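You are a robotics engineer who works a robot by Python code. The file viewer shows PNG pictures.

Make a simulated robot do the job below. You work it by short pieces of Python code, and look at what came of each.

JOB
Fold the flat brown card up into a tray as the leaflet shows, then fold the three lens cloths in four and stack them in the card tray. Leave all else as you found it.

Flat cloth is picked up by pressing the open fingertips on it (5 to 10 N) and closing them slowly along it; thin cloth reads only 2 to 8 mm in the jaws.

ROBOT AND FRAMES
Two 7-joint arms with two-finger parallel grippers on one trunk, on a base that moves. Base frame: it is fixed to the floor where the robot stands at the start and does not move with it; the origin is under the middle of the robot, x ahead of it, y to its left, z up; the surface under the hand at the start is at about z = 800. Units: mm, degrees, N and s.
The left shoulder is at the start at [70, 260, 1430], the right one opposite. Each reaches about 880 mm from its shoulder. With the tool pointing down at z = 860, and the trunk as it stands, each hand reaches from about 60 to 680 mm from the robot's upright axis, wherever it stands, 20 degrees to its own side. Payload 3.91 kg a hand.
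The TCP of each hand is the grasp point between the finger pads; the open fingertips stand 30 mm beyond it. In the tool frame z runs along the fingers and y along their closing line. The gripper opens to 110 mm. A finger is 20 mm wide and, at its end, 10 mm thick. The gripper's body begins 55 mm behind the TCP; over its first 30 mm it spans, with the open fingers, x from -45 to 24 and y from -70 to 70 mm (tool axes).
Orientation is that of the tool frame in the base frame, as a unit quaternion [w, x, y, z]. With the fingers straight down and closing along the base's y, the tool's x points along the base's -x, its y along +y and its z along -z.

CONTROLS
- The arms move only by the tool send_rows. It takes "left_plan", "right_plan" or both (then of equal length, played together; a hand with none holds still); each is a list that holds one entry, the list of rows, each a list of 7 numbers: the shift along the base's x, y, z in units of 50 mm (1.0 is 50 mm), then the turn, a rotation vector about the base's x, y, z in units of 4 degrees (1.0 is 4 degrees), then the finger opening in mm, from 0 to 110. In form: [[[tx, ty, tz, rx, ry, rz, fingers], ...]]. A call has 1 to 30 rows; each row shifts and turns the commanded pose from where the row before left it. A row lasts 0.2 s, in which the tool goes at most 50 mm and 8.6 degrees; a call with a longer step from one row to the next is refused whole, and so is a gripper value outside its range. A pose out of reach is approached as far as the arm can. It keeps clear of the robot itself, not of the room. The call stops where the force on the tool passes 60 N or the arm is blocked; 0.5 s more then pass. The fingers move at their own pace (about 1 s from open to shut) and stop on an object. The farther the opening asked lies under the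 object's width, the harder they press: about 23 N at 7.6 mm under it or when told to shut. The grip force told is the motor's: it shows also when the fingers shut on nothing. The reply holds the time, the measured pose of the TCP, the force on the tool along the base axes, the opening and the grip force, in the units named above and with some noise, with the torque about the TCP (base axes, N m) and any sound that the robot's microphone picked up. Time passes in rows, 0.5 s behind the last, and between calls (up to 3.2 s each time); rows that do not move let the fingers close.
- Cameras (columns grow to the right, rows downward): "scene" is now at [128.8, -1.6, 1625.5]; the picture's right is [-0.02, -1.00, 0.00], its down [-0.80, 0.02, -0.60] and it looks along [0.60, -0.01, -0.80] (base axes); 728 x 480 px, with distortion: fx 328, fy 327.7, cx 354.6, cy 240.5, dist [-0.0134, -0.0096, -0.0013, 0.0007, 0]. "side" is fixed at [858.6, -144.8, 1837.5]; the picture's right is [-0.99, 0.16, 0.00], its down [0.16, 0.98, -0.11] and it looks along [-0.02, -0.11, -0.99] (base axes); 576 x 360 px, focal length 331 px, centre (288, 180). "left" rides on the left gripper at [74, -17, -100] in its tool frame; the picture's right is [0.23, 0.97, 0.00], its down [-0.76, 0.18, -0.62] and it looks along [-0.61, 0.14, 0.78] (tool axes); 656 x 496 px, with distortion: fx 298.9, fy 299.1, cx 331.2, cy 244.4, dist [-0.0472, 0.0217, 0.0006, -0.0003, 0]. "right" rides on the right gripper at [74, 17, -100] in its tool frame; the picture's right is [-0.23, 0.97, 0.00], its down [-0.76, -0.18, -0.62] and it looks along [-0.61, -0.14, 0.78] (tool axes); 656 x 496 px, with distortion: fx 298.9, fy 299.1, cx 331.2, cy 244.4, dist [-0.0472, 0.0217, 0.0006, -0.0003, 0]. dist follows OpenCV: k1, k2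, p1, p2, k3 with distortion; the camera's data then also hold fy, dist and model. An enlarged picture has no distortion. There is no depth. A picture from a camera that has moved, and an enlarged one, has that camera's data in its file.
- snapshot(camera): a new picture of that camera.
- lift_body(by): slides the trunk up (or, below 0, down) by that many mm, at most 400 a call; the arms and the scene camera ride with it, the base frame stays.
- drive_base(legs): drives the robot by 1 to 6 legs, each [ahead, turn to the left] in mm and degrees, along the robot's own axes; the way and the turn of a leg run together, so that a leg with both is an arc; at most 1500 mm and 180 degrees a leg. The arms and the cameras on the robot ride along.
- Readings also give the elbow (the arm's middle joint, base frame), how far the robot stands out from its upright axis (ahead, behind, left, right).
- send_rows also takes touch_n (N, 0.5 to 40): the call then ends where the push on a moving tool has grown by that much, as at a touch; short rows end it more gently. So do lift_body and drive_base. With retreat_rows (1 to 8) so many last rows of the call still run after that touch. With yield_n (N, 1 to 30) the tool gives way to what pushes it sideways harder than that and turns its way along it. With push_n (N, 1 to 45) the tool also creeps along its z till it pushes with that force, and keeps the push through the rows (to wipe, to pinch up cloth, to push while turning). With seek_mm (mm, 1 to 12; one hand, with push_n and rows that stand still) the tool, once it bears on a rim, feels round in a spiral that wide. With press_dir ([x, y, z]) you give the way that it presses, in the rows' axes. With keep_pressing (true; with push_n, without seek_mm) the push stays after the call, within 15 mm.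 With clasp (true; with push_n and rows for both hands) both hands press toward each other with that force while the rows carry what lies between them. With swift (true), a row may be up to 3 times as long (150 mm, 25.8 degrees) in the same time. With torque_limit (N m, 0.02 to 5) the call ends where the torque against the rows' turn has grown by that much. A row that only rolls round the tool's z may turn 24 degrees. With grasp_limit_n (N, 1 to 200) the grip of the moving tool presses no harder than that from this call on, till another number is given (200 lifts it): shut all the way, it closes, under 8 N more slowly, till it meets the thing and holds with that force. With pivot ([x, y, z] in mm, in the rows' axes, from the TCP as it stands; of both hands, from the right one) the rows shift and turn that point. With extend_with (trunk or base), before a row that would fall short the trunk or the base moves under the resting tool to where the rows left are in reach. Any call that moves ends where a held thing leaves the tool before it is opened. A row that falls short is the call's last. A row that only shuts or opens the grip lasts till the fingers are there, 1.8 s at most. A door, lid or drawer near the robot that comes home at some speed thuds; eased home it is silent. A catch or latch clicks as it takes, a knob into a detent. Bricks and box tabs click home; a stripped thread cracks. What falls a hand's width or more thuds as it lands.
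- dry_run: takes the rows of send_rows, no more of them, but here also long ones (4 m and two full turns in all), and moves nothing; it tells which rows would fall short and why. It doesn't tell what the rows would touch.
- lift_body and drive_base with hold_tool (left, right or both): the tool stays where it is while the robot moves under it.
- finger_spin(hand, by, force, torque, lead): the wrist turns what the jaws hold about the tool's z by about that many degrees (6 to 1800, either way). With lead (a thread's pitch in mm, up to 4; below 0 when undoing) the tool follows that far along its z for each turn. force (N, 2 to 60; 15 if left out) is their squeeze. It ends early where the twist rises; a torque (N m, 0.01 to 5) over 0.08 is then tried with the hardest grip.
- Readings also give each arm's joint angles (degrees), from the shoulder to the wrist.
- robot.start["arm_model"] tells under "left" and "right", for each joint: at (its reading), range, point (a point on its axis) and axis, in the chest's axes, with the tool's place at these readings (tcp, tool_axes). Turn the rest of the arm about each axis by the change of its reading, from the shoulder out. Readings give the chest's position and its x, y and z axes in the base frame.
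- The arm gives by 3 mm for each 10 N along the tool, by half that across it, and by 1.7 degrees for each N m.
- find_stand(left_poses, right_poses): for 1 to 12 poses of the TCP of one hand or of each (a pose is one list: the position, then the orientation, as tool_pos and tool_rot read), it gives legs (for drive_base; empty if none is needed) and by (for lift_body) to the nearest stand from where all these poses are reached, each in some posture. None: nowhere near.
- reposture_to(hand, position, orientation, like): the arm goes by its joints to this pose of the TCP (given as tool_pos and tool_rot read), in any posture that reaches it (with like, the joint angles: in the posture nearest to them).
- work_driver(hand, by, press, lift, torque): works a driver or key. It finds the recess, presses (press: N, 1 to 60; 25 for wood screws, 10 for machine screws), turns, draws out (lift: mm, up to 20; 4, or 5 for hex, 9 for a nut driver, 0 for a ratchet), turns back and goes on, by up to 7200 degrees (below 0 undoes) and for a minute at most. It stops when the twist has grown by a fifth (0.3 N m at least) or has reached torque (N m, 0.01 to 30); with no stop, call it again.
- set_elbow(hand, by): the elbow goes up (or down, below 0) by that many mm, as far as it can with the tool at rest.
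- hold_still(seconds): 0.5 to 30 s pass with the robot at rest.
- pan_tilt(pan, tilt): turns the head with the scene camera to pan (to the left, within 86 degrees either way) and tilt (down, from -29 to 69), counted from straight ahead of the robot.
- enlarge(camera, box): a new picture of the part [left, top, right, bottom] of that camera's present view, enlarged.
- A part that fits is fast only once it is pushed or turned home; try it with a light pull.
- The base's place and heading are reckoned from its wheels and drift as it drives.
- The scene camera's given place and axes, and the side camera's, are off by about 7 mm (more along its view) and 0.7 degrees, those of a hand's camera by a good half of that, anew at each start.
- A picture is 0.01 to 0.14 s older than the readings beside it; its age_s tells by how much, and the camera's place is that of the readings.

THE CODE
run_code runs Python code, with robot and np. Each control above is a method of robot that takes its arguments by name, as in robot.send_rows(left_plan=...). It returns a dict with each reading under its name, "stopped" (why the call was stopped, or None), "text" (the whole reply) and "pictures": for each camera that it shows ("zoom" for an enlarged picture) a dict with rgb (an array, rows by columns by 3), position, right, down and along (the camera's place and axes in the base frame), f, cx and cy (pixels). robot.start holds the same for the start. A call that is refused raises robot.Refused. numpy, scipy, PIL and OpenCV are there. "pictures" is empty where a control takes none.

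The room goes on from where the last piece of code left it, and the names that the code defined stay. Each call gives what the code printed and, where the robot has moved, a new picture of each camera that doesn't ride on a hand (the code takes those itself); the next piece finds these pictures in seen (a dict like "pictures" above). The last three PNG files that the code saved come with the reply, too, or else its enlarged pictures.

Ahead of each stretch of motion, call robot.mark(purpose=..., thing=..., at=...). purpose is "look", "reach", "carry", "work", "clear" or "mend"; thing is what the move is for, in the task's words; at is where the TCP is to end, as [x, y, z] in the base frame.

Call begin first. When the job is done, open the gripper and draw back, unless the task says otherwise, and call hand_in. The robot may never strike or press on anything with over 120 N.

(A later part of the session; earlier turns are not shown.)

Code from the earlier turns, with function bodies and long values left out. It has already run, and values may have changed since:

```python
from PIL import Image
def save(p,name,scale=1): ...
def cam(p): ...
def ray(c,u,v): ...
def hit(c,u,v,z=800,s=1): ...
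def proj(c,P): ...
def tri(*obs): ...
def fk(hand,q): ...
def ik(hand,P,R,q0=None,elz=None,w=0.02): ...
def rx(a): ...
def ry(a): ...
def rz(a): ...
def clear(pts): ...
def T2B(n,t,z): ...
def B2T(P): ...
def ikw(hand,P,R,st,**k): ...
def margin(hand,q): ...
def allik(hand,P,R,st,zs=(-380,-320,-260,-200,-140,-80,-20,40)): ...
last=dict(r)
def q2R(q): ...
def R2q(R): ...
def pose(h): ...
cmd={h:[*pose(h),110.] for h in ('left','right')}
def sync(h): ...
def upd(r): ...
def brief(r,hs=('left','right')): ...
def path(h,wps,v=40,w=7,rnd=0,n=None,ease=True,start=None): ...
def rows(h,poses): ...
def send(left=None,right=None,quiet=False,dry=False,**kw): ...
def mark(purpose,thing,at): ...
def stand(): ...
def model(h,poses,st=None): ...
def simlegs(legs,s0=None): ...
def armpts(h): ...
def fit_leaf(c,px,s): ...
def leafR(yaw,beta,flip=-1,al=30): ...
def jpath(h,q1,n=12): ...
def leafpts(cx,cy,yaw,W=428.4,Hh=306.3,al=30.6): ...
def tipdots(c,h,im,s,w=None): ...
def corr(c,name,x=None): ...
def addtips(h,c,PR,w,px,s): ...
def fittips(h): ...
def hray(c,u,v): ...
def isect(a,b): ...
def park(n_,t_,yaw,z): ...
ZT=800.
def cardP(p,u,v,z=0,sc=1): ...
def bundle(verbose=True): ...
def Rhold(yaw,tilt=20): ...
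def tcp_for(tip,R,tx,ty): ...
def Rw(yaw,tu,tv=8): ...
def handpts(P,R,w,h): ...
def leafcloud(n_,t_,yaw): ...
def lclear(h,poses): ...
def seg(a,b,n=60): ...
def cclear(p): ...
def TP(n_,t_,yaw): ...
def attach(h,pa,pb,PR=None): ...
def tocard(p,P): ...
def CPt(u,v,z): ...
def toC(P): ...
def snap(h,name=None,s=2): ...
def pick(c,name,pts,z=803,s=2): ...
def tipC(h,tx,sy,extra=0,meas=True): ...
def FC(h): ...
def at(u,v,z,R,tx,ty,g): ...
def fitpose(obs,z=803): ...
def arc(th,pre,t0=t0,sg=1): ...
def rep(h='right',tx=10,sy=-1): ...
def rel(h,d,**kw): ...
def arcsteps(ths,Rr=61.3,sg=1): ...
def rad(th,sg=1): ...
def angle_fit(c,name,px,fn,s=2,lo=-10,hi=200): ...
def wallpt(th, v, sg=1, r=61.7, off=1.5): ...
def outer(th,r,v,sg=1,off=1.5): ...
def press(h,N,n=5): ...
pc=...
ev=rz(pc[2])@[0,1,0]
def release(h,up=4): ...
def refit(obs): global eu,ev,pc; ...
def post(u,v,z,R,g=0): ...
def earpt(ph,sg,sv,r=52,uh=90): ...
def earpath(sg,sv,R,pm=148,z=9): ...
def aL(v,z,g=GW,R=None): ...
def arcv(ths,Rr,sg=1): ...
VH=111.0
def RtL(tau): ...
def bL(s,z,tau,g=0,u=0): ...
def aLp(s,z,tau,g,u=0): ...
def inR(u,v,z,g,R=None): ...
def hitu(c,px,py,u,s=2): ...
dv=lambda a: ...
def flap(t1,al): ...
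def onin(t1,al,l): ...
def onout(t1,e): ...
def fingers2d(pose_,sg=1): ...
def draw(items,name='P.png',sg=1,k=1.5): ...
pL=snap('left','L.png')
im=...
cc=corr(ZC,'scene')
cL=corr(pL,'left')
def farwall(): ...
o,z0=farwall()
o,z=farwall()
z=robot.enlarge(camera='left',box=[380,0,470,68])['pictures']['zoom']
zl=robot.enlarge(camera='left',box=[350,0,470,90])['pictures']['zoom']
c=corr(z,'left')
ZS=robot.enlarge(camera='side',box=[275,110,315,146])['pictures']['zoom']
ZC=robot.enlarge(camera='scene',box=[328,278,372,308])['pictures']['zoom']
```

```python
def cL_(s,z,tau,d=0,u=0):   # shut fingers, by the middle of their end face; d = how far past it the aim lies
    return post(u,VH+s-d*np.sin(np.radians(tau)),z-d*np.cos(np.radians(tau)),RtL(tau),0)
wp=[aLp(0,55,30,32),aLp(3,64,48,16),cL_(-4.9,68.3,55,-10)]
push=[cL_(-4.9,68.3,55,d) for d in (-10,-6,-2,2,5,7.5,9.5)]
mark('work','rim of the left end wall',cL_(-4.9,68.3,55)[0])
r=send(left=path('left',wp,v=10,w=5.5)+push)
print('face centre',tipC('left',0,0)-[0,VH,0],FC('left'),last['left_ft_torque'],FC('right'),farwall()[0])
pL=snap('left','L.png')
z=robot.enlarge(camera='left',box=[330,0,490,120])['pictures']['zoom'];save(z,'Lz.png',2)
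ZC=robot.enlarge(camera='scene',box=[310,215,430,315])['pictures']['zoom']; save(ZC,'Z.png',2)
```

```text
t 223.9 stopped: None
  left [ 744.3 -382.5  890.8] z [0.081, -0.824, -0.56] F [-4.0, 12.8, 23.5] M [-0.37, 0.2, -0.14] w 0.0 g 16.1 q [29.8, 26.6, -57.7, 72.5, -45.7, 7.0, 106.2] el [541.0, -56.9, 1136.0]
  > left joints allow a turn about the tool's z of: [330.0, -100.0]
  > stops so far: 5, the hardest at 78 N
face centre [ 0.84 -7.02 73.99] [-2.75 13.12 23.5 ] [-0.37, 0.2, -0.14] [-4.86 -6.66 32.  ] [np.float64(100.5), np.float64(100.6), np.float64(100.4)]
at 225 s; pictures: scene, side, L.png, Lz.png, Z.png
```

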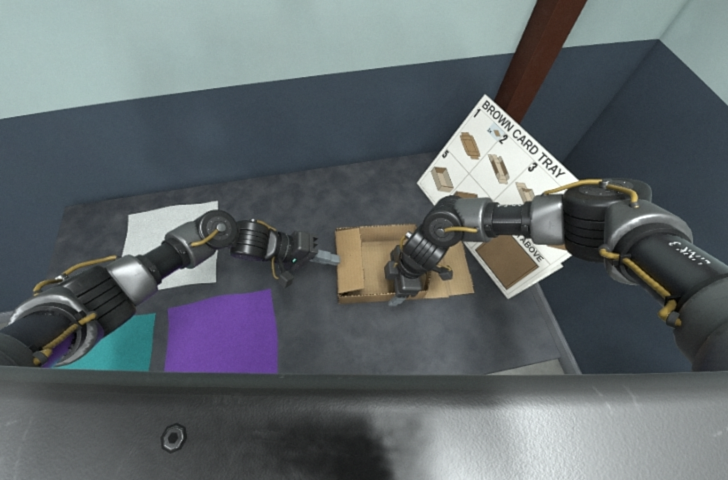

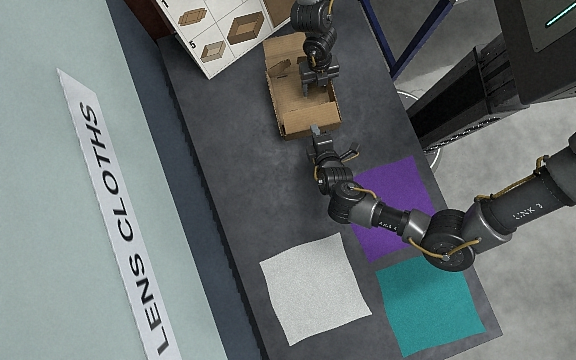

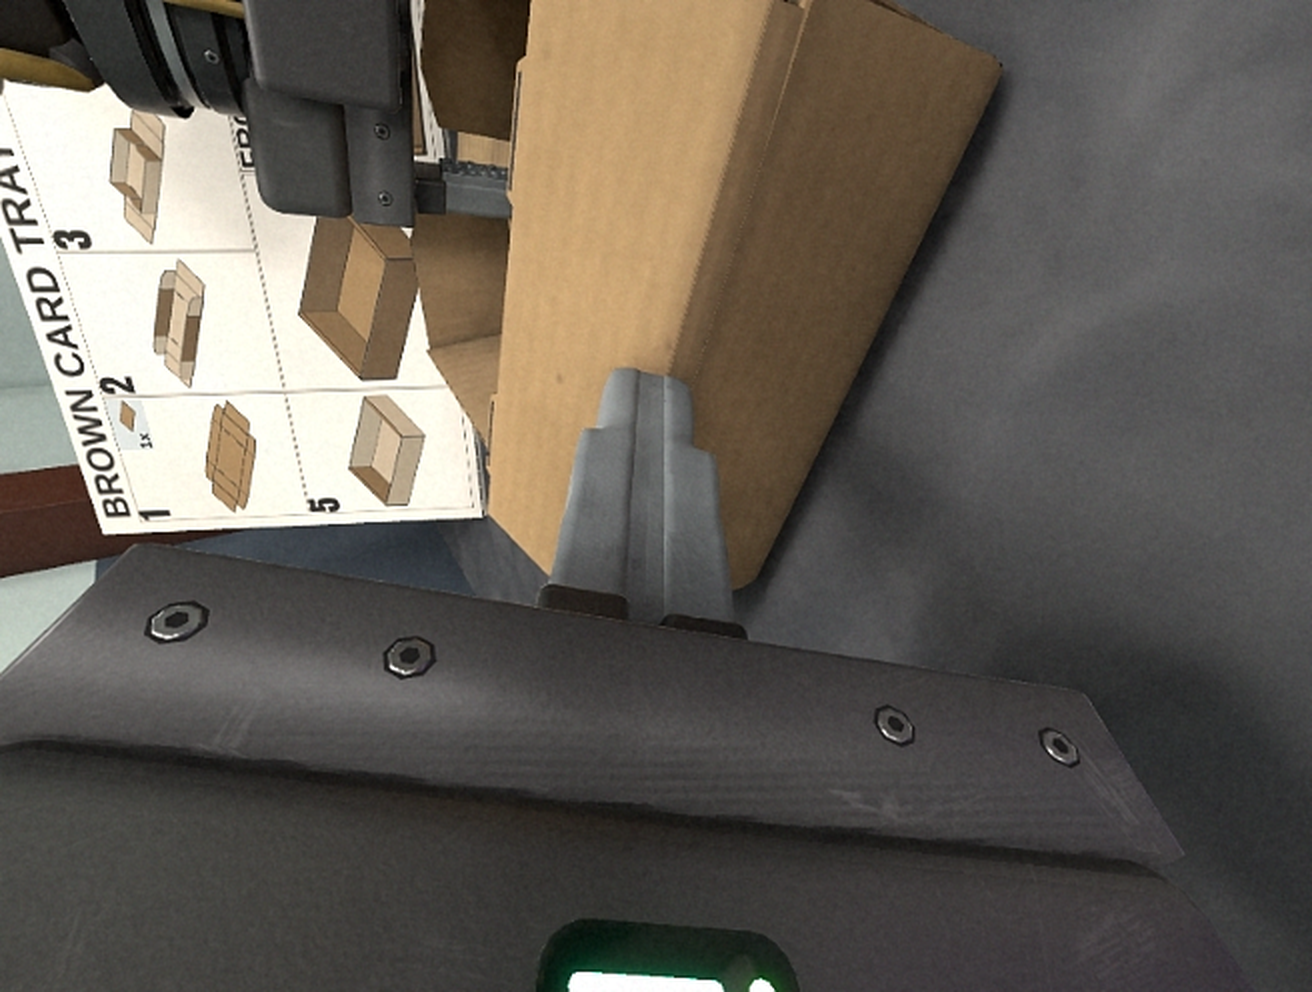

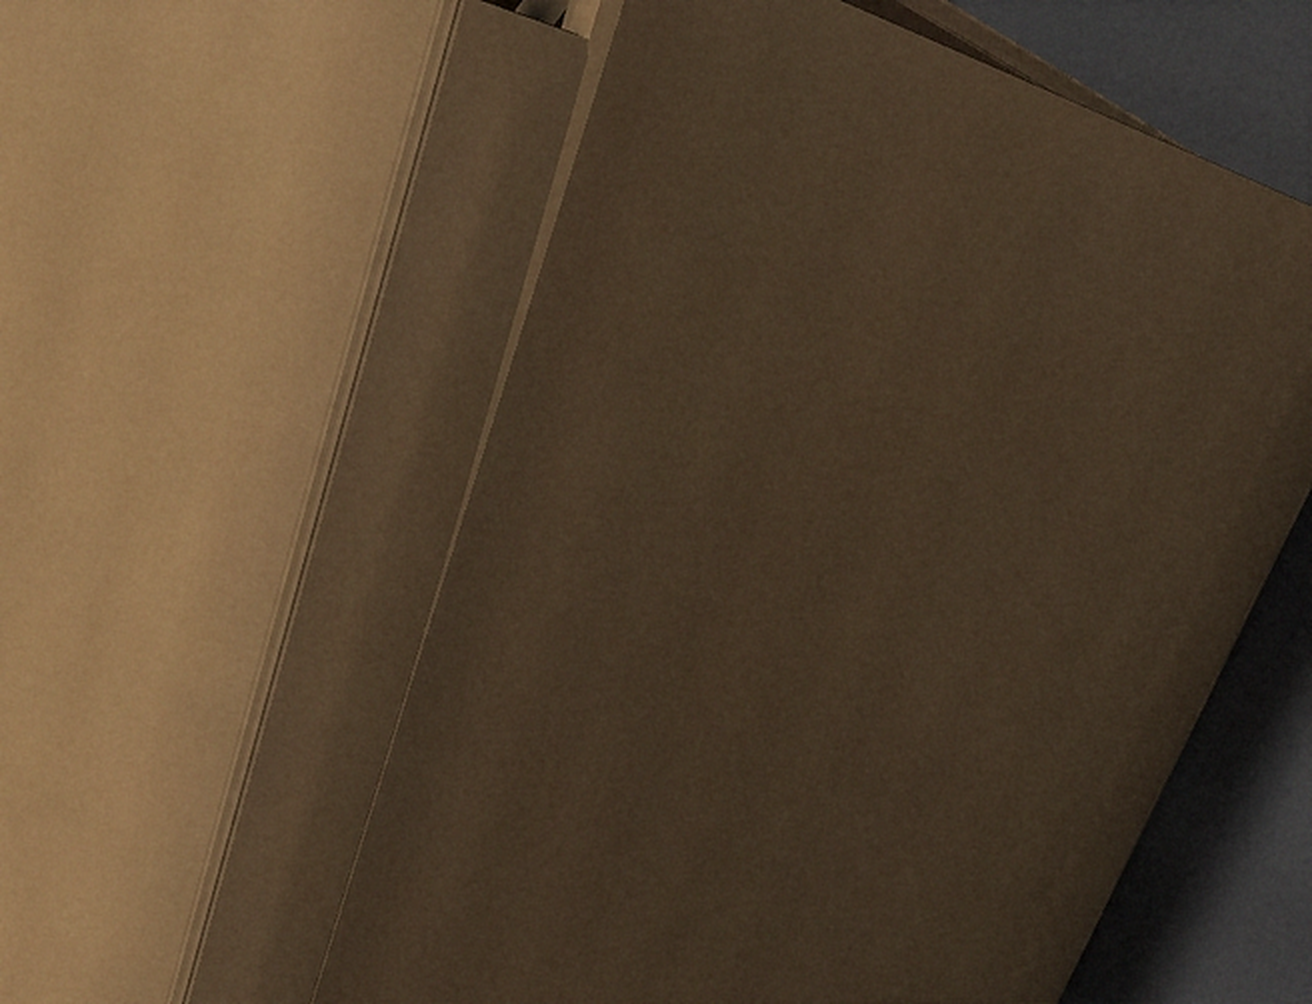

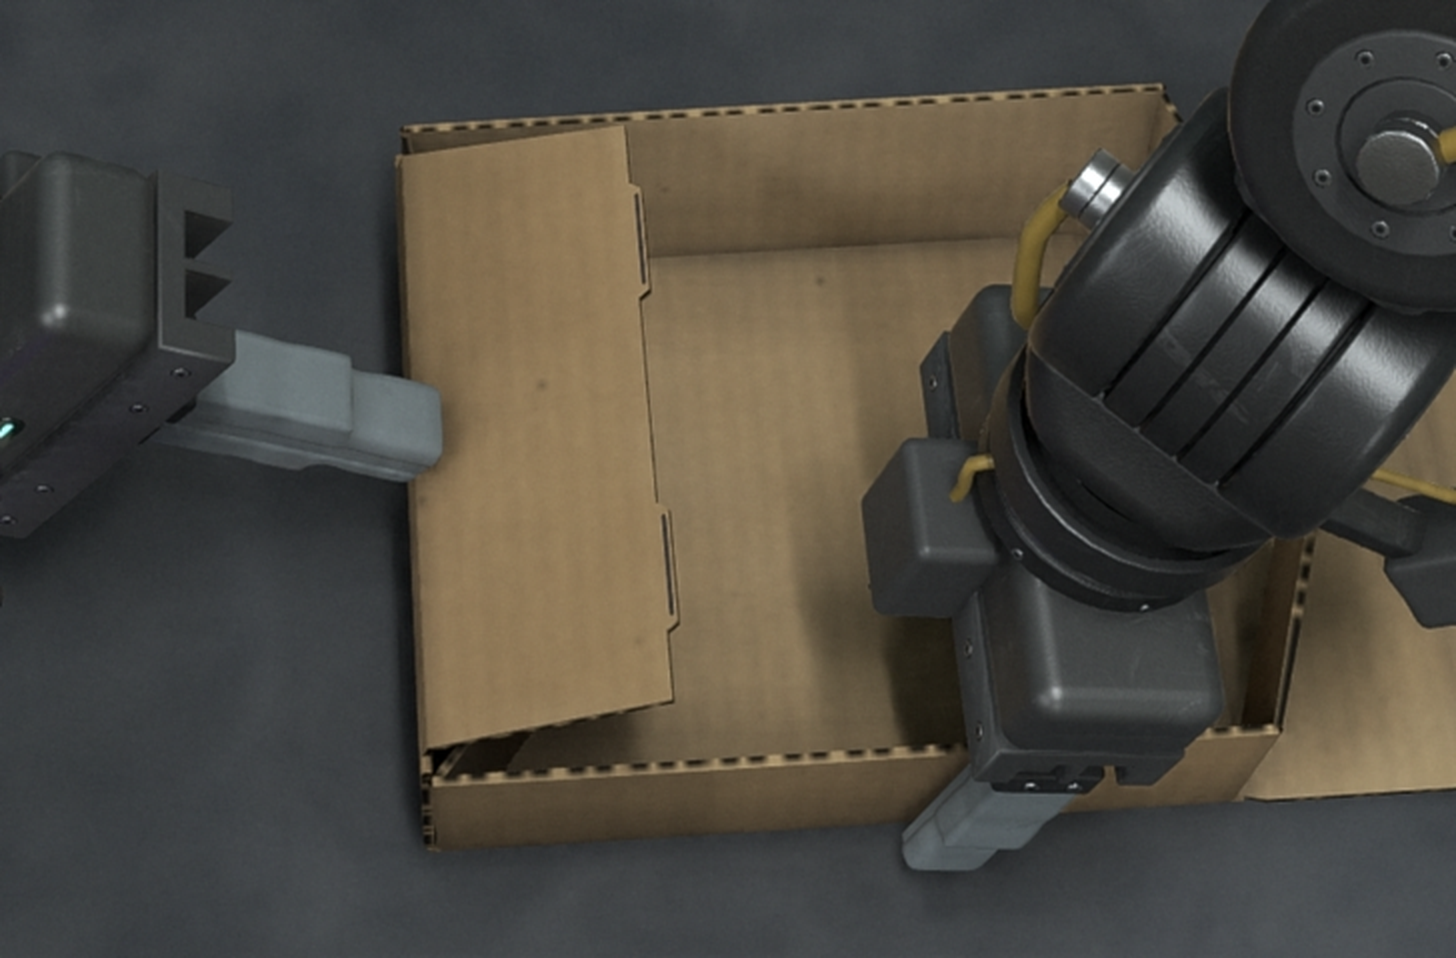

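```python
wp=[cL_(0.5,70,55),cL_(-1.6,69.1,38),cL_(-3.2,67,20),cL_(-5.5,61.6,2)]
mark('work','rim of the left end wall',cL_(-5,72,0)[0])
r=send(left=path('left',wp[:1],n=3)+path('left',wp[1:],v=5,w=6,start=wp[0]))
print('face centre',tipC('left',0,0)-[0,VH,0],FC('left'),last['left_ft_torque'],FC('right'),farwall()[0])
pL=snap('left','L.png')
z=robot.enlarge(camera='left',box=[280,0,440,220])['pictures']['zoom'];save(z,'Lz.png',2)
ZC=robot.enlarge(camera='scene',box=[310,215,430,315])['pictures']['zoom']; save(ZC,'Z.png',2)
```

```text
t 228.0 stopped: None
  left [ 748.  -409.6  898.8] z [0.007, -0.024, -1.0] F [0.9, 8.1, 39.8] M [0.16, 0.31, -0.09] w 0.0 g 16.0 q [48.2, 5.6, -71.7, 67.6, -81.2, -42.0, 145.5] el [645.0, -194.0, 1186.0]
  > left joints allow a turn about the tool's z of: [350.0, -30.0]
  > stops so far: 5, the hardest at 78 N
face centre [  2.03 -10.23  68.81] [ 1.67  7.98 39.8 ] [0.16, 0.31, -0.09] [-3.37 -4.7  33.2 ] [np.float64(48.8), np.float64(99.0), np.float64(99.1)]
at 228 s; pictures: scene, side, L.png, Lz.png, Z.png
```

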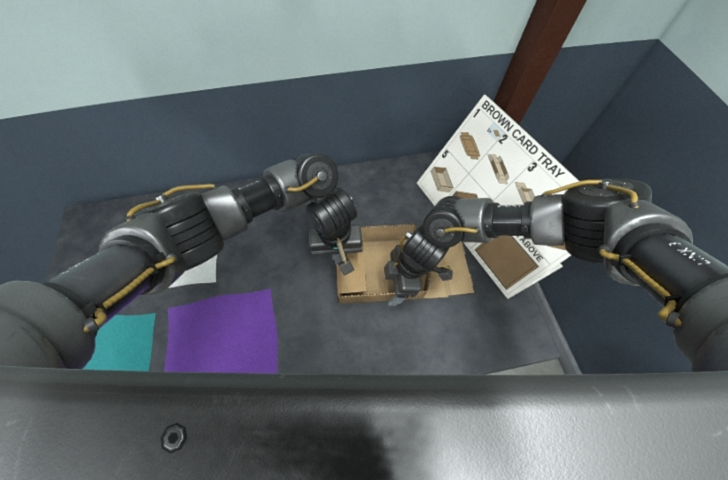

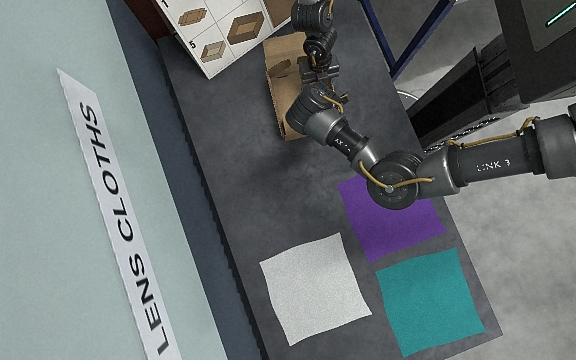

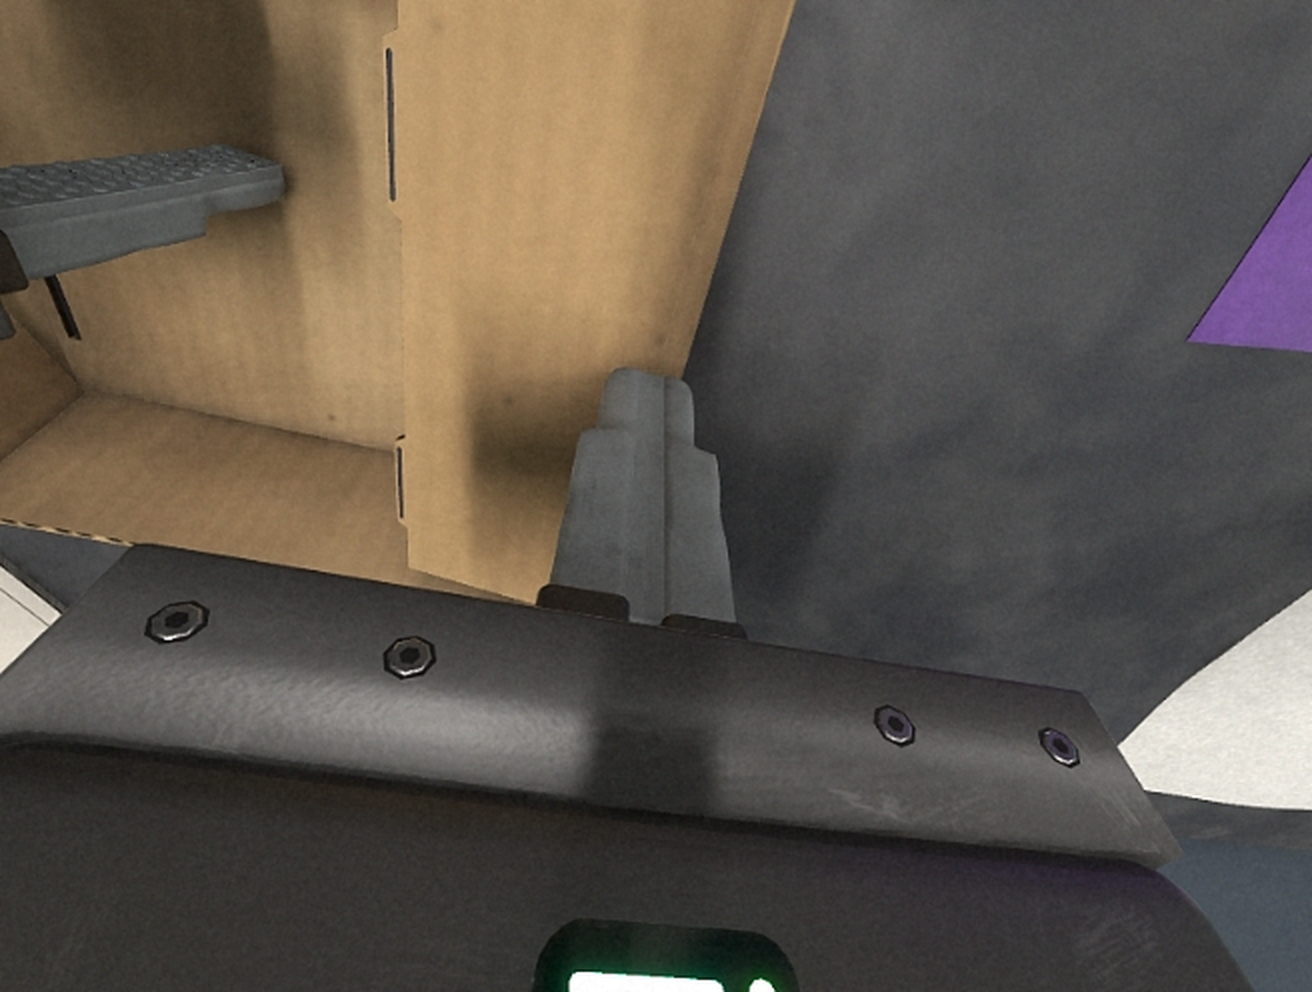

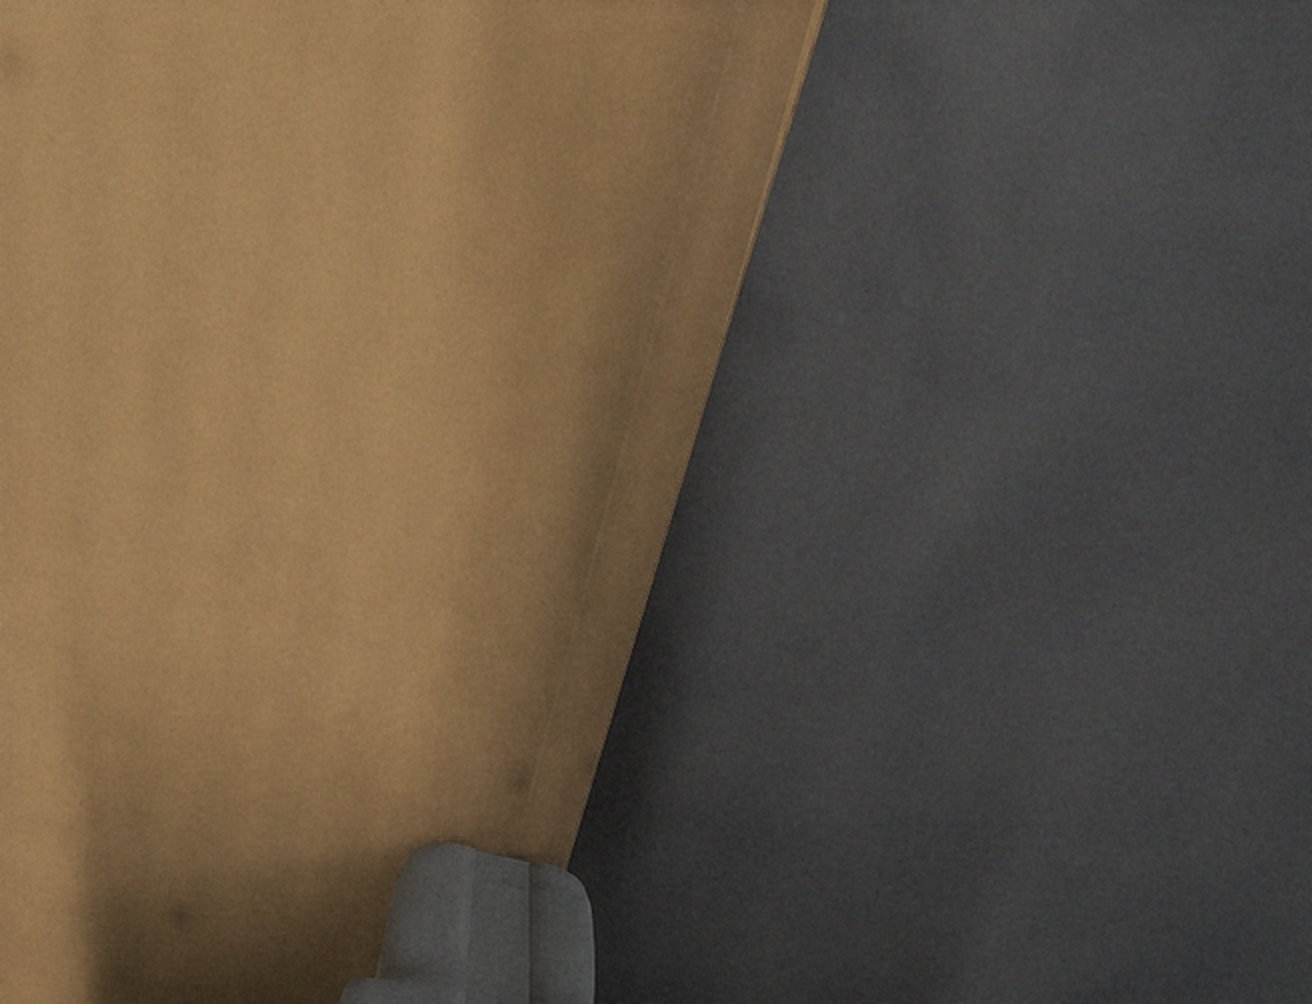

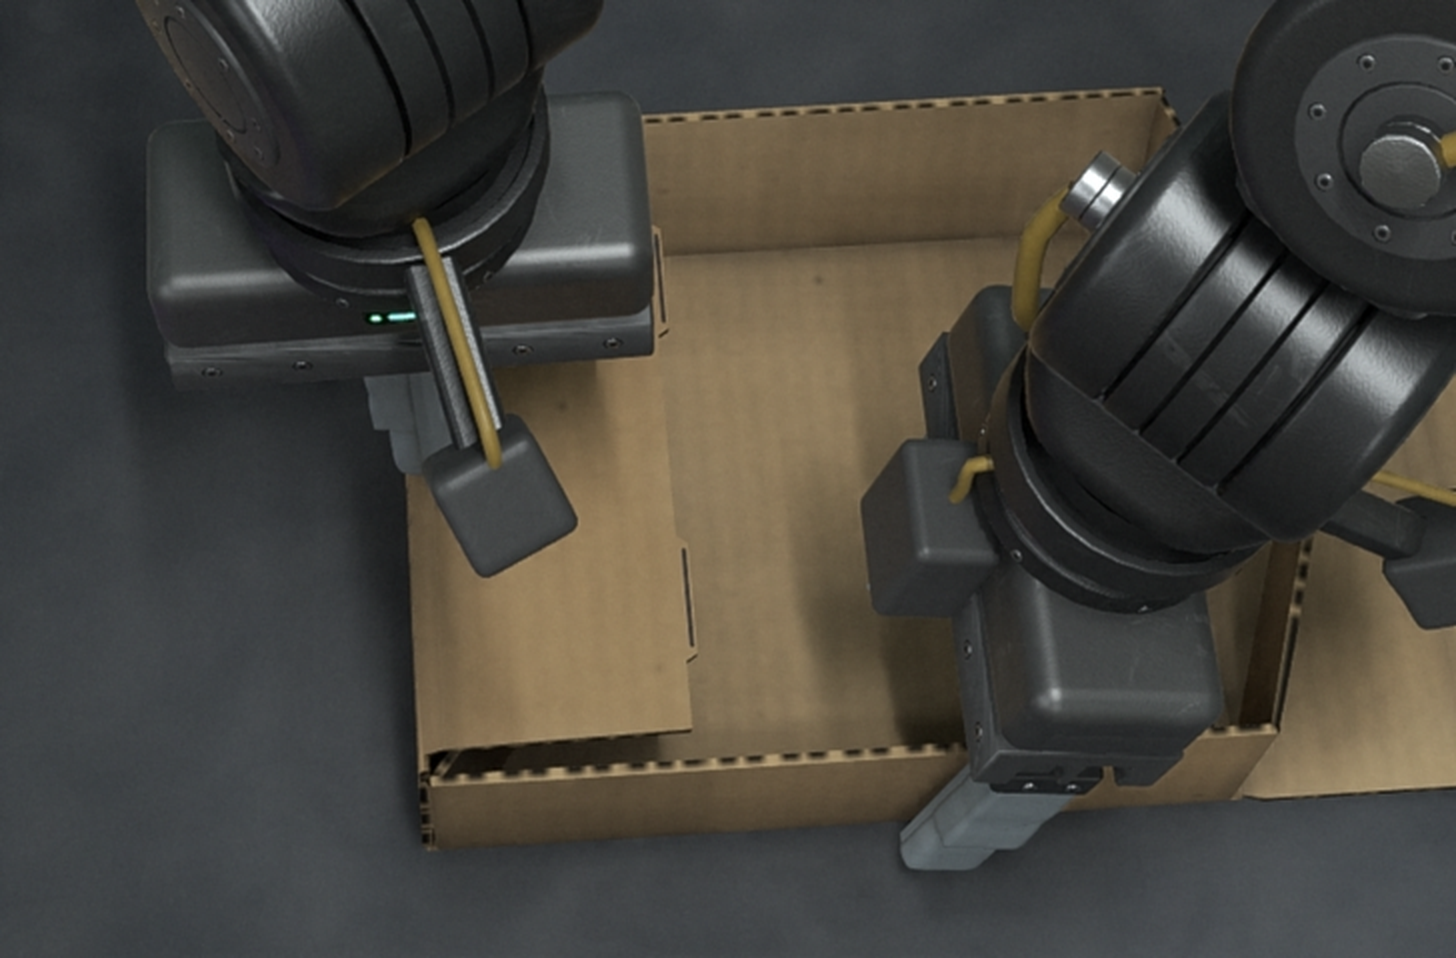

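```python
wp=[cL_(-3.2,67.5,18),cL_(-1,69.5,36),cL_(3,70,48),cL_(7,69,50)]
mark('mend','far ear under the left end wall',aLp(10,45,22,38)[0])
r=send(left=path('left',wp,v=6,w=7))
print('face centre',tipC('left',0,0)-[0,VH,0],FC('left'),'cmd',toC(cmd['left'][0]+cmd['left'][1][:,2]*30)-[0,VH,0])
z=robot.enlarge(camera='left',box=[240,100,440,260])['pictures']['zoom'];save(z,'Lz.png',2)
```

```text
t 230.3 stopped: None
  left [ 744.8 -376.9  889.9] z [0.085, -0.77, -0.632] F [1.6, 2.2, 22.6] M [-0.52, -0.02, 0.03] w 0.0 g 16.0 q [30.4, 27.6, -58.3, 75.9, -46.3, 0.7, 109.0] el [543.0, -51.0, 1140.0]
  > left joints allow a turn about the tool's z of: [330.0, -90.0]
  > stops so far: 5, the hardest at 78 N
face centre [ 2.17  0.11 70.94] [ 1.8   2.04 22.6 ] cmd [ 0.  7. 69.]
at 230 s; pictures: scene, side, Lz.png
```

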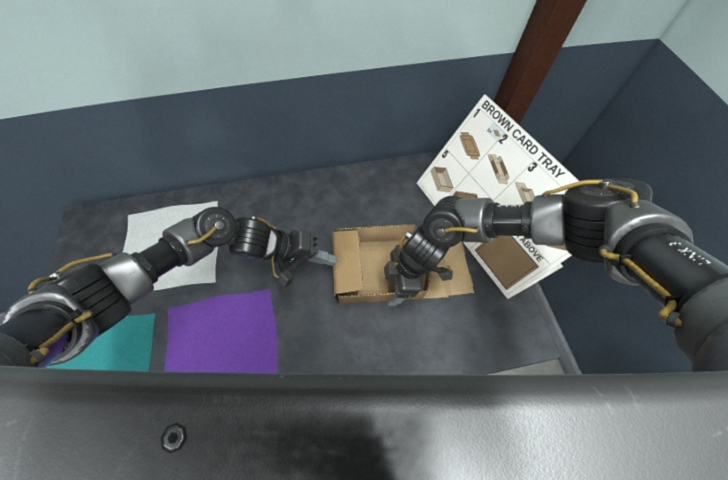

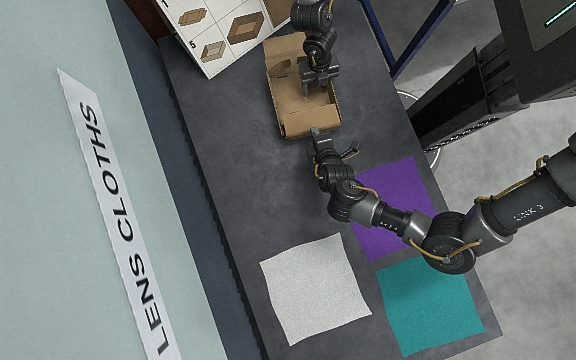

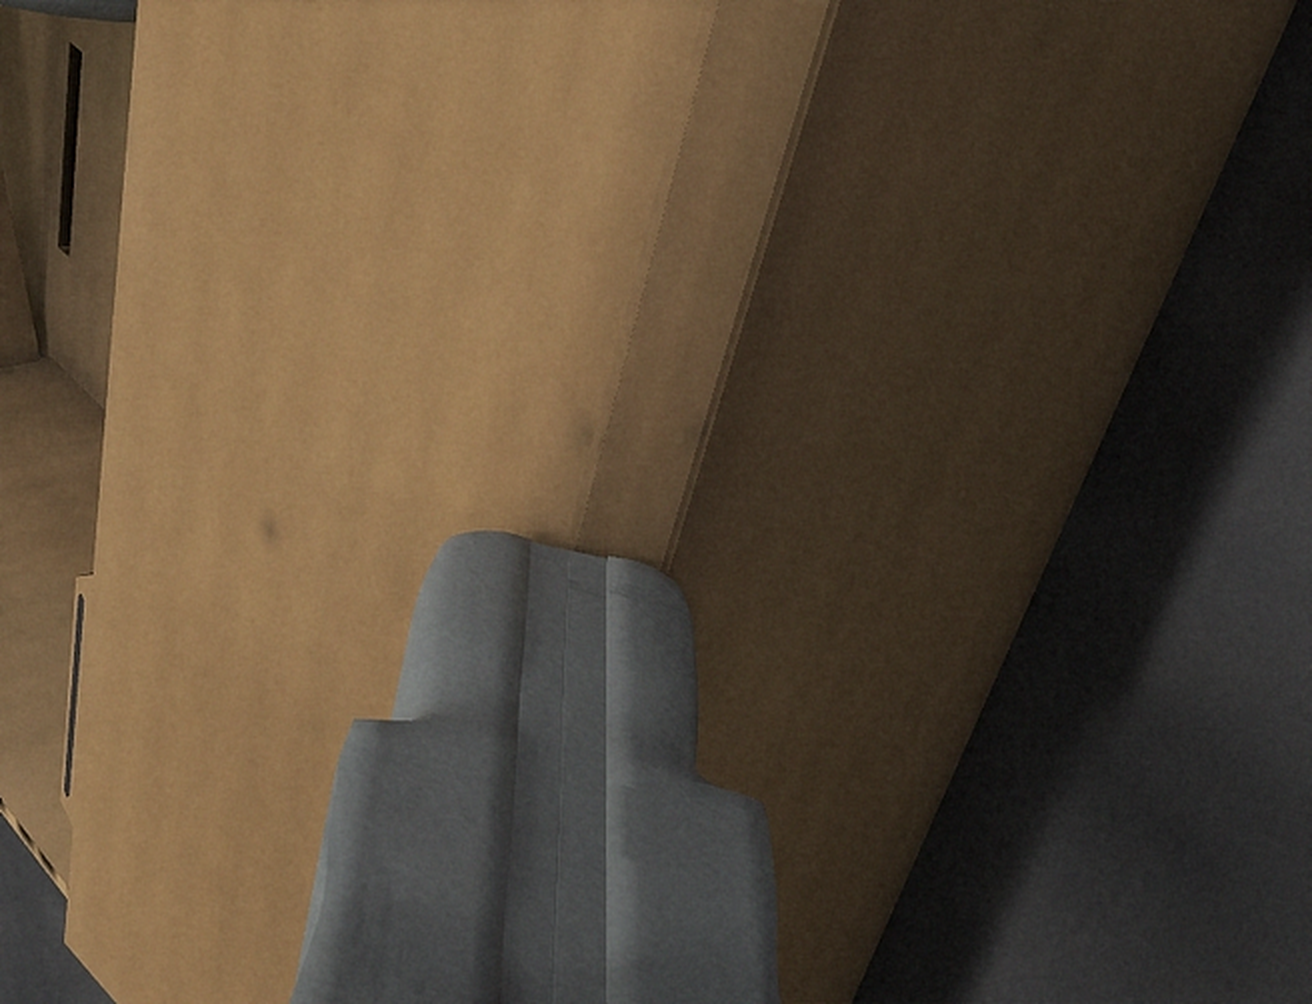

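```python
P,R,_=cL_(9,68.5,50)
r=send(left=path('left',[(P,R,26)],n=4))
print('B',tipC('left',0,-1)-[0,VH,0],'A',tipC('left',0,1)-[0,VH,0],FC('left'),'off',rz(-pc[2])@(pose('left')[0]-cmd['left'][0]),farwall()[0])
pL=snap('left','L.png')
ZC=robot.enlarge(camera='scene',box=[310,215,430,315])['pictures']['zoom']; save(ZC,'Z.png',2)
```

```text
t 232.7 stopped: None
  left [ 741.8 -375.6  880.6] z [0.076, -0.755, -0.652] F [-0.1, 1.1, 5.6] M [-0.22, -0.02, -0.01] w 23.6 g 1.8 q [30.3, 27.2, -58.7, 75.0, -46.7, -0.2, 108.6] el [543.0, -54.0, 1139.0]
  > left joints allow a turn about the tool's z of: [330.0, -90.0]
  > stops so far: 5, the hardest at 78 N
B [-0.92 -5.51 70.  ] A [-0.96  9.87 52.1 ] [0.01 1.1  5.6 ] off [-1.03 -7.05 -7.18] [np.float64(98.8), np.float64(98.6), np.float64(98.6)]
at 233 s; pictures: scene, side, L.png, Z.png
```

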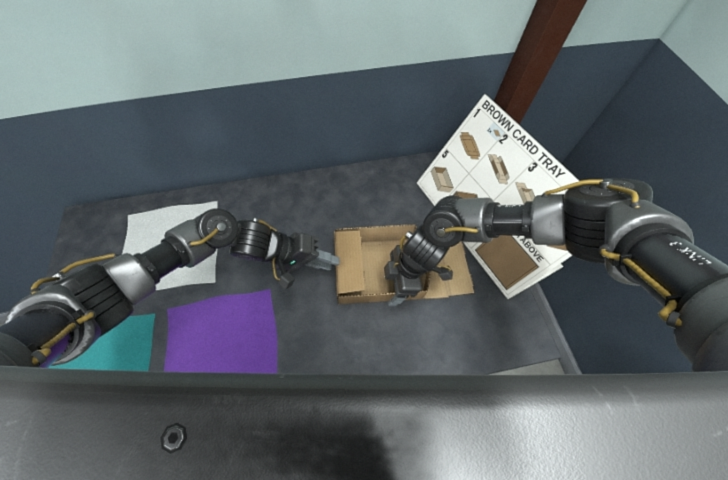

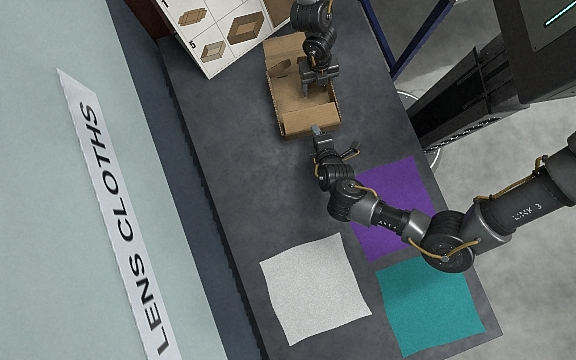

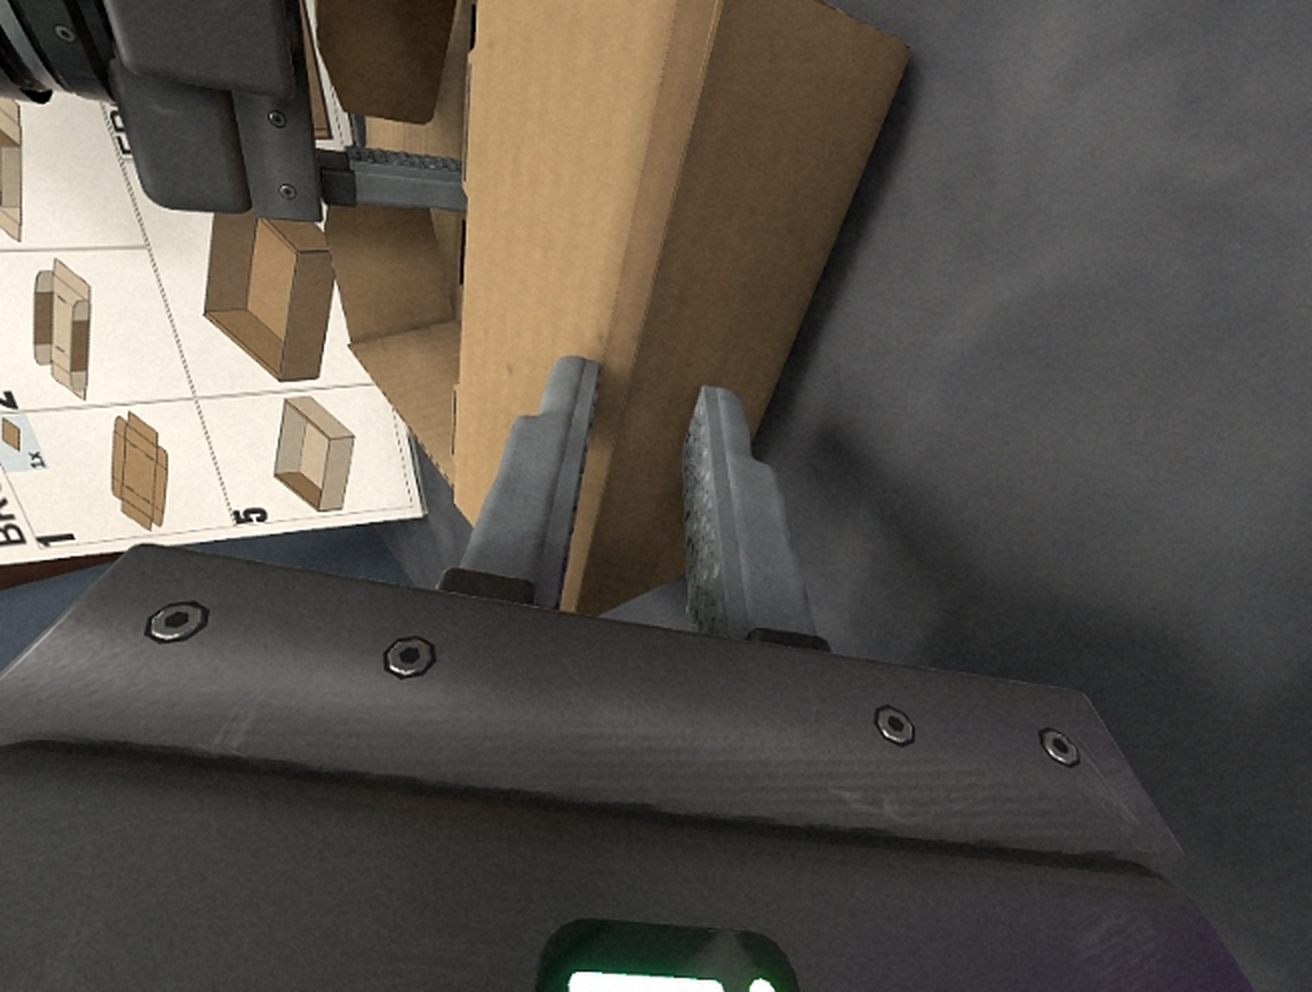

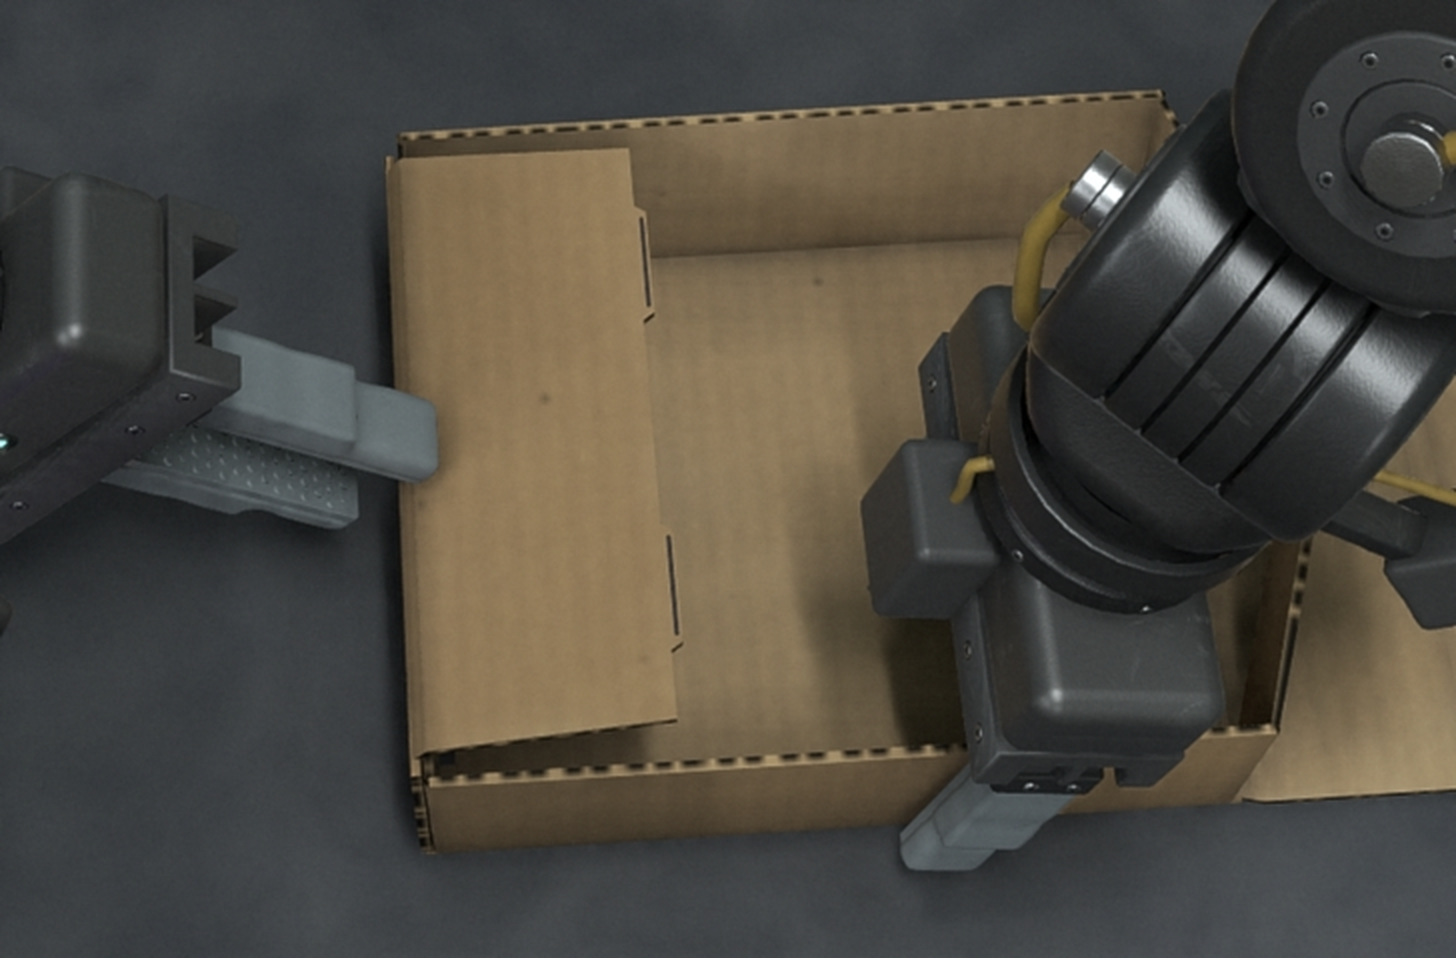

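```python
sync('left');cmd['left'][0]=cmd['left'][0]-0.3*ev-[0,0,2.4];cmd['left'][2]=26
wp=[aLp(12,50,46,38),aLp(11,45,35,40),aLp(10,39,22,36)]
r=send(left=path('left',wp,v=6,w=4.5))
print('B',tipC('left',0,-1)-[0,VH,0],'A',tipC('left',0,1)-[0,VH,0],FC('left'),last['left_ft_torque'],'off',rz(-pc[2])@(pose('left')[0]-cmd['left'][0]),farwall()[0])
pL=snap('left','L.png')
ZC=robot.enlarge(camera='scene',box=[310,215,430,315])['pictures']['zoom']; save(ZC,'Z.png',2)
ZS=robot.enlarge(camera='side',box=[255,80,351,160])['pictures']['zoom']; save(ZS,'S.png',2)
```

```text
t 234.8 stopped: None
  left [ 745.3 -395.8  878.9] z [0.039, -0.377, -0.925] F [-0.4, 0.6, 11.3] M [-0.34, -0.01, 0.0] w 36.3 g 2.1 q [39.3, 18.7, -65.6, 77.4, -60.7, -29.4, 125.8] el [596.0, -107.0, 1155.0]
  > left joints allow a turn about the tool's z of: [340.0, -90.0]
  > stops so far: 5, the hardest at 78 N
B [  0.51 -23.68  58.03] A [ 0.68  9.9  44.26] [-0.34  0.64 11.3 ] [-0.34, -0.01, 0.0] off [ 0.52 -0.06  5.34] [np.float64(95.5), np.float64(95.6), np.float64(95.4)]
at 235 s; pictures: scene, side, L.png, Z.png, S.png
```

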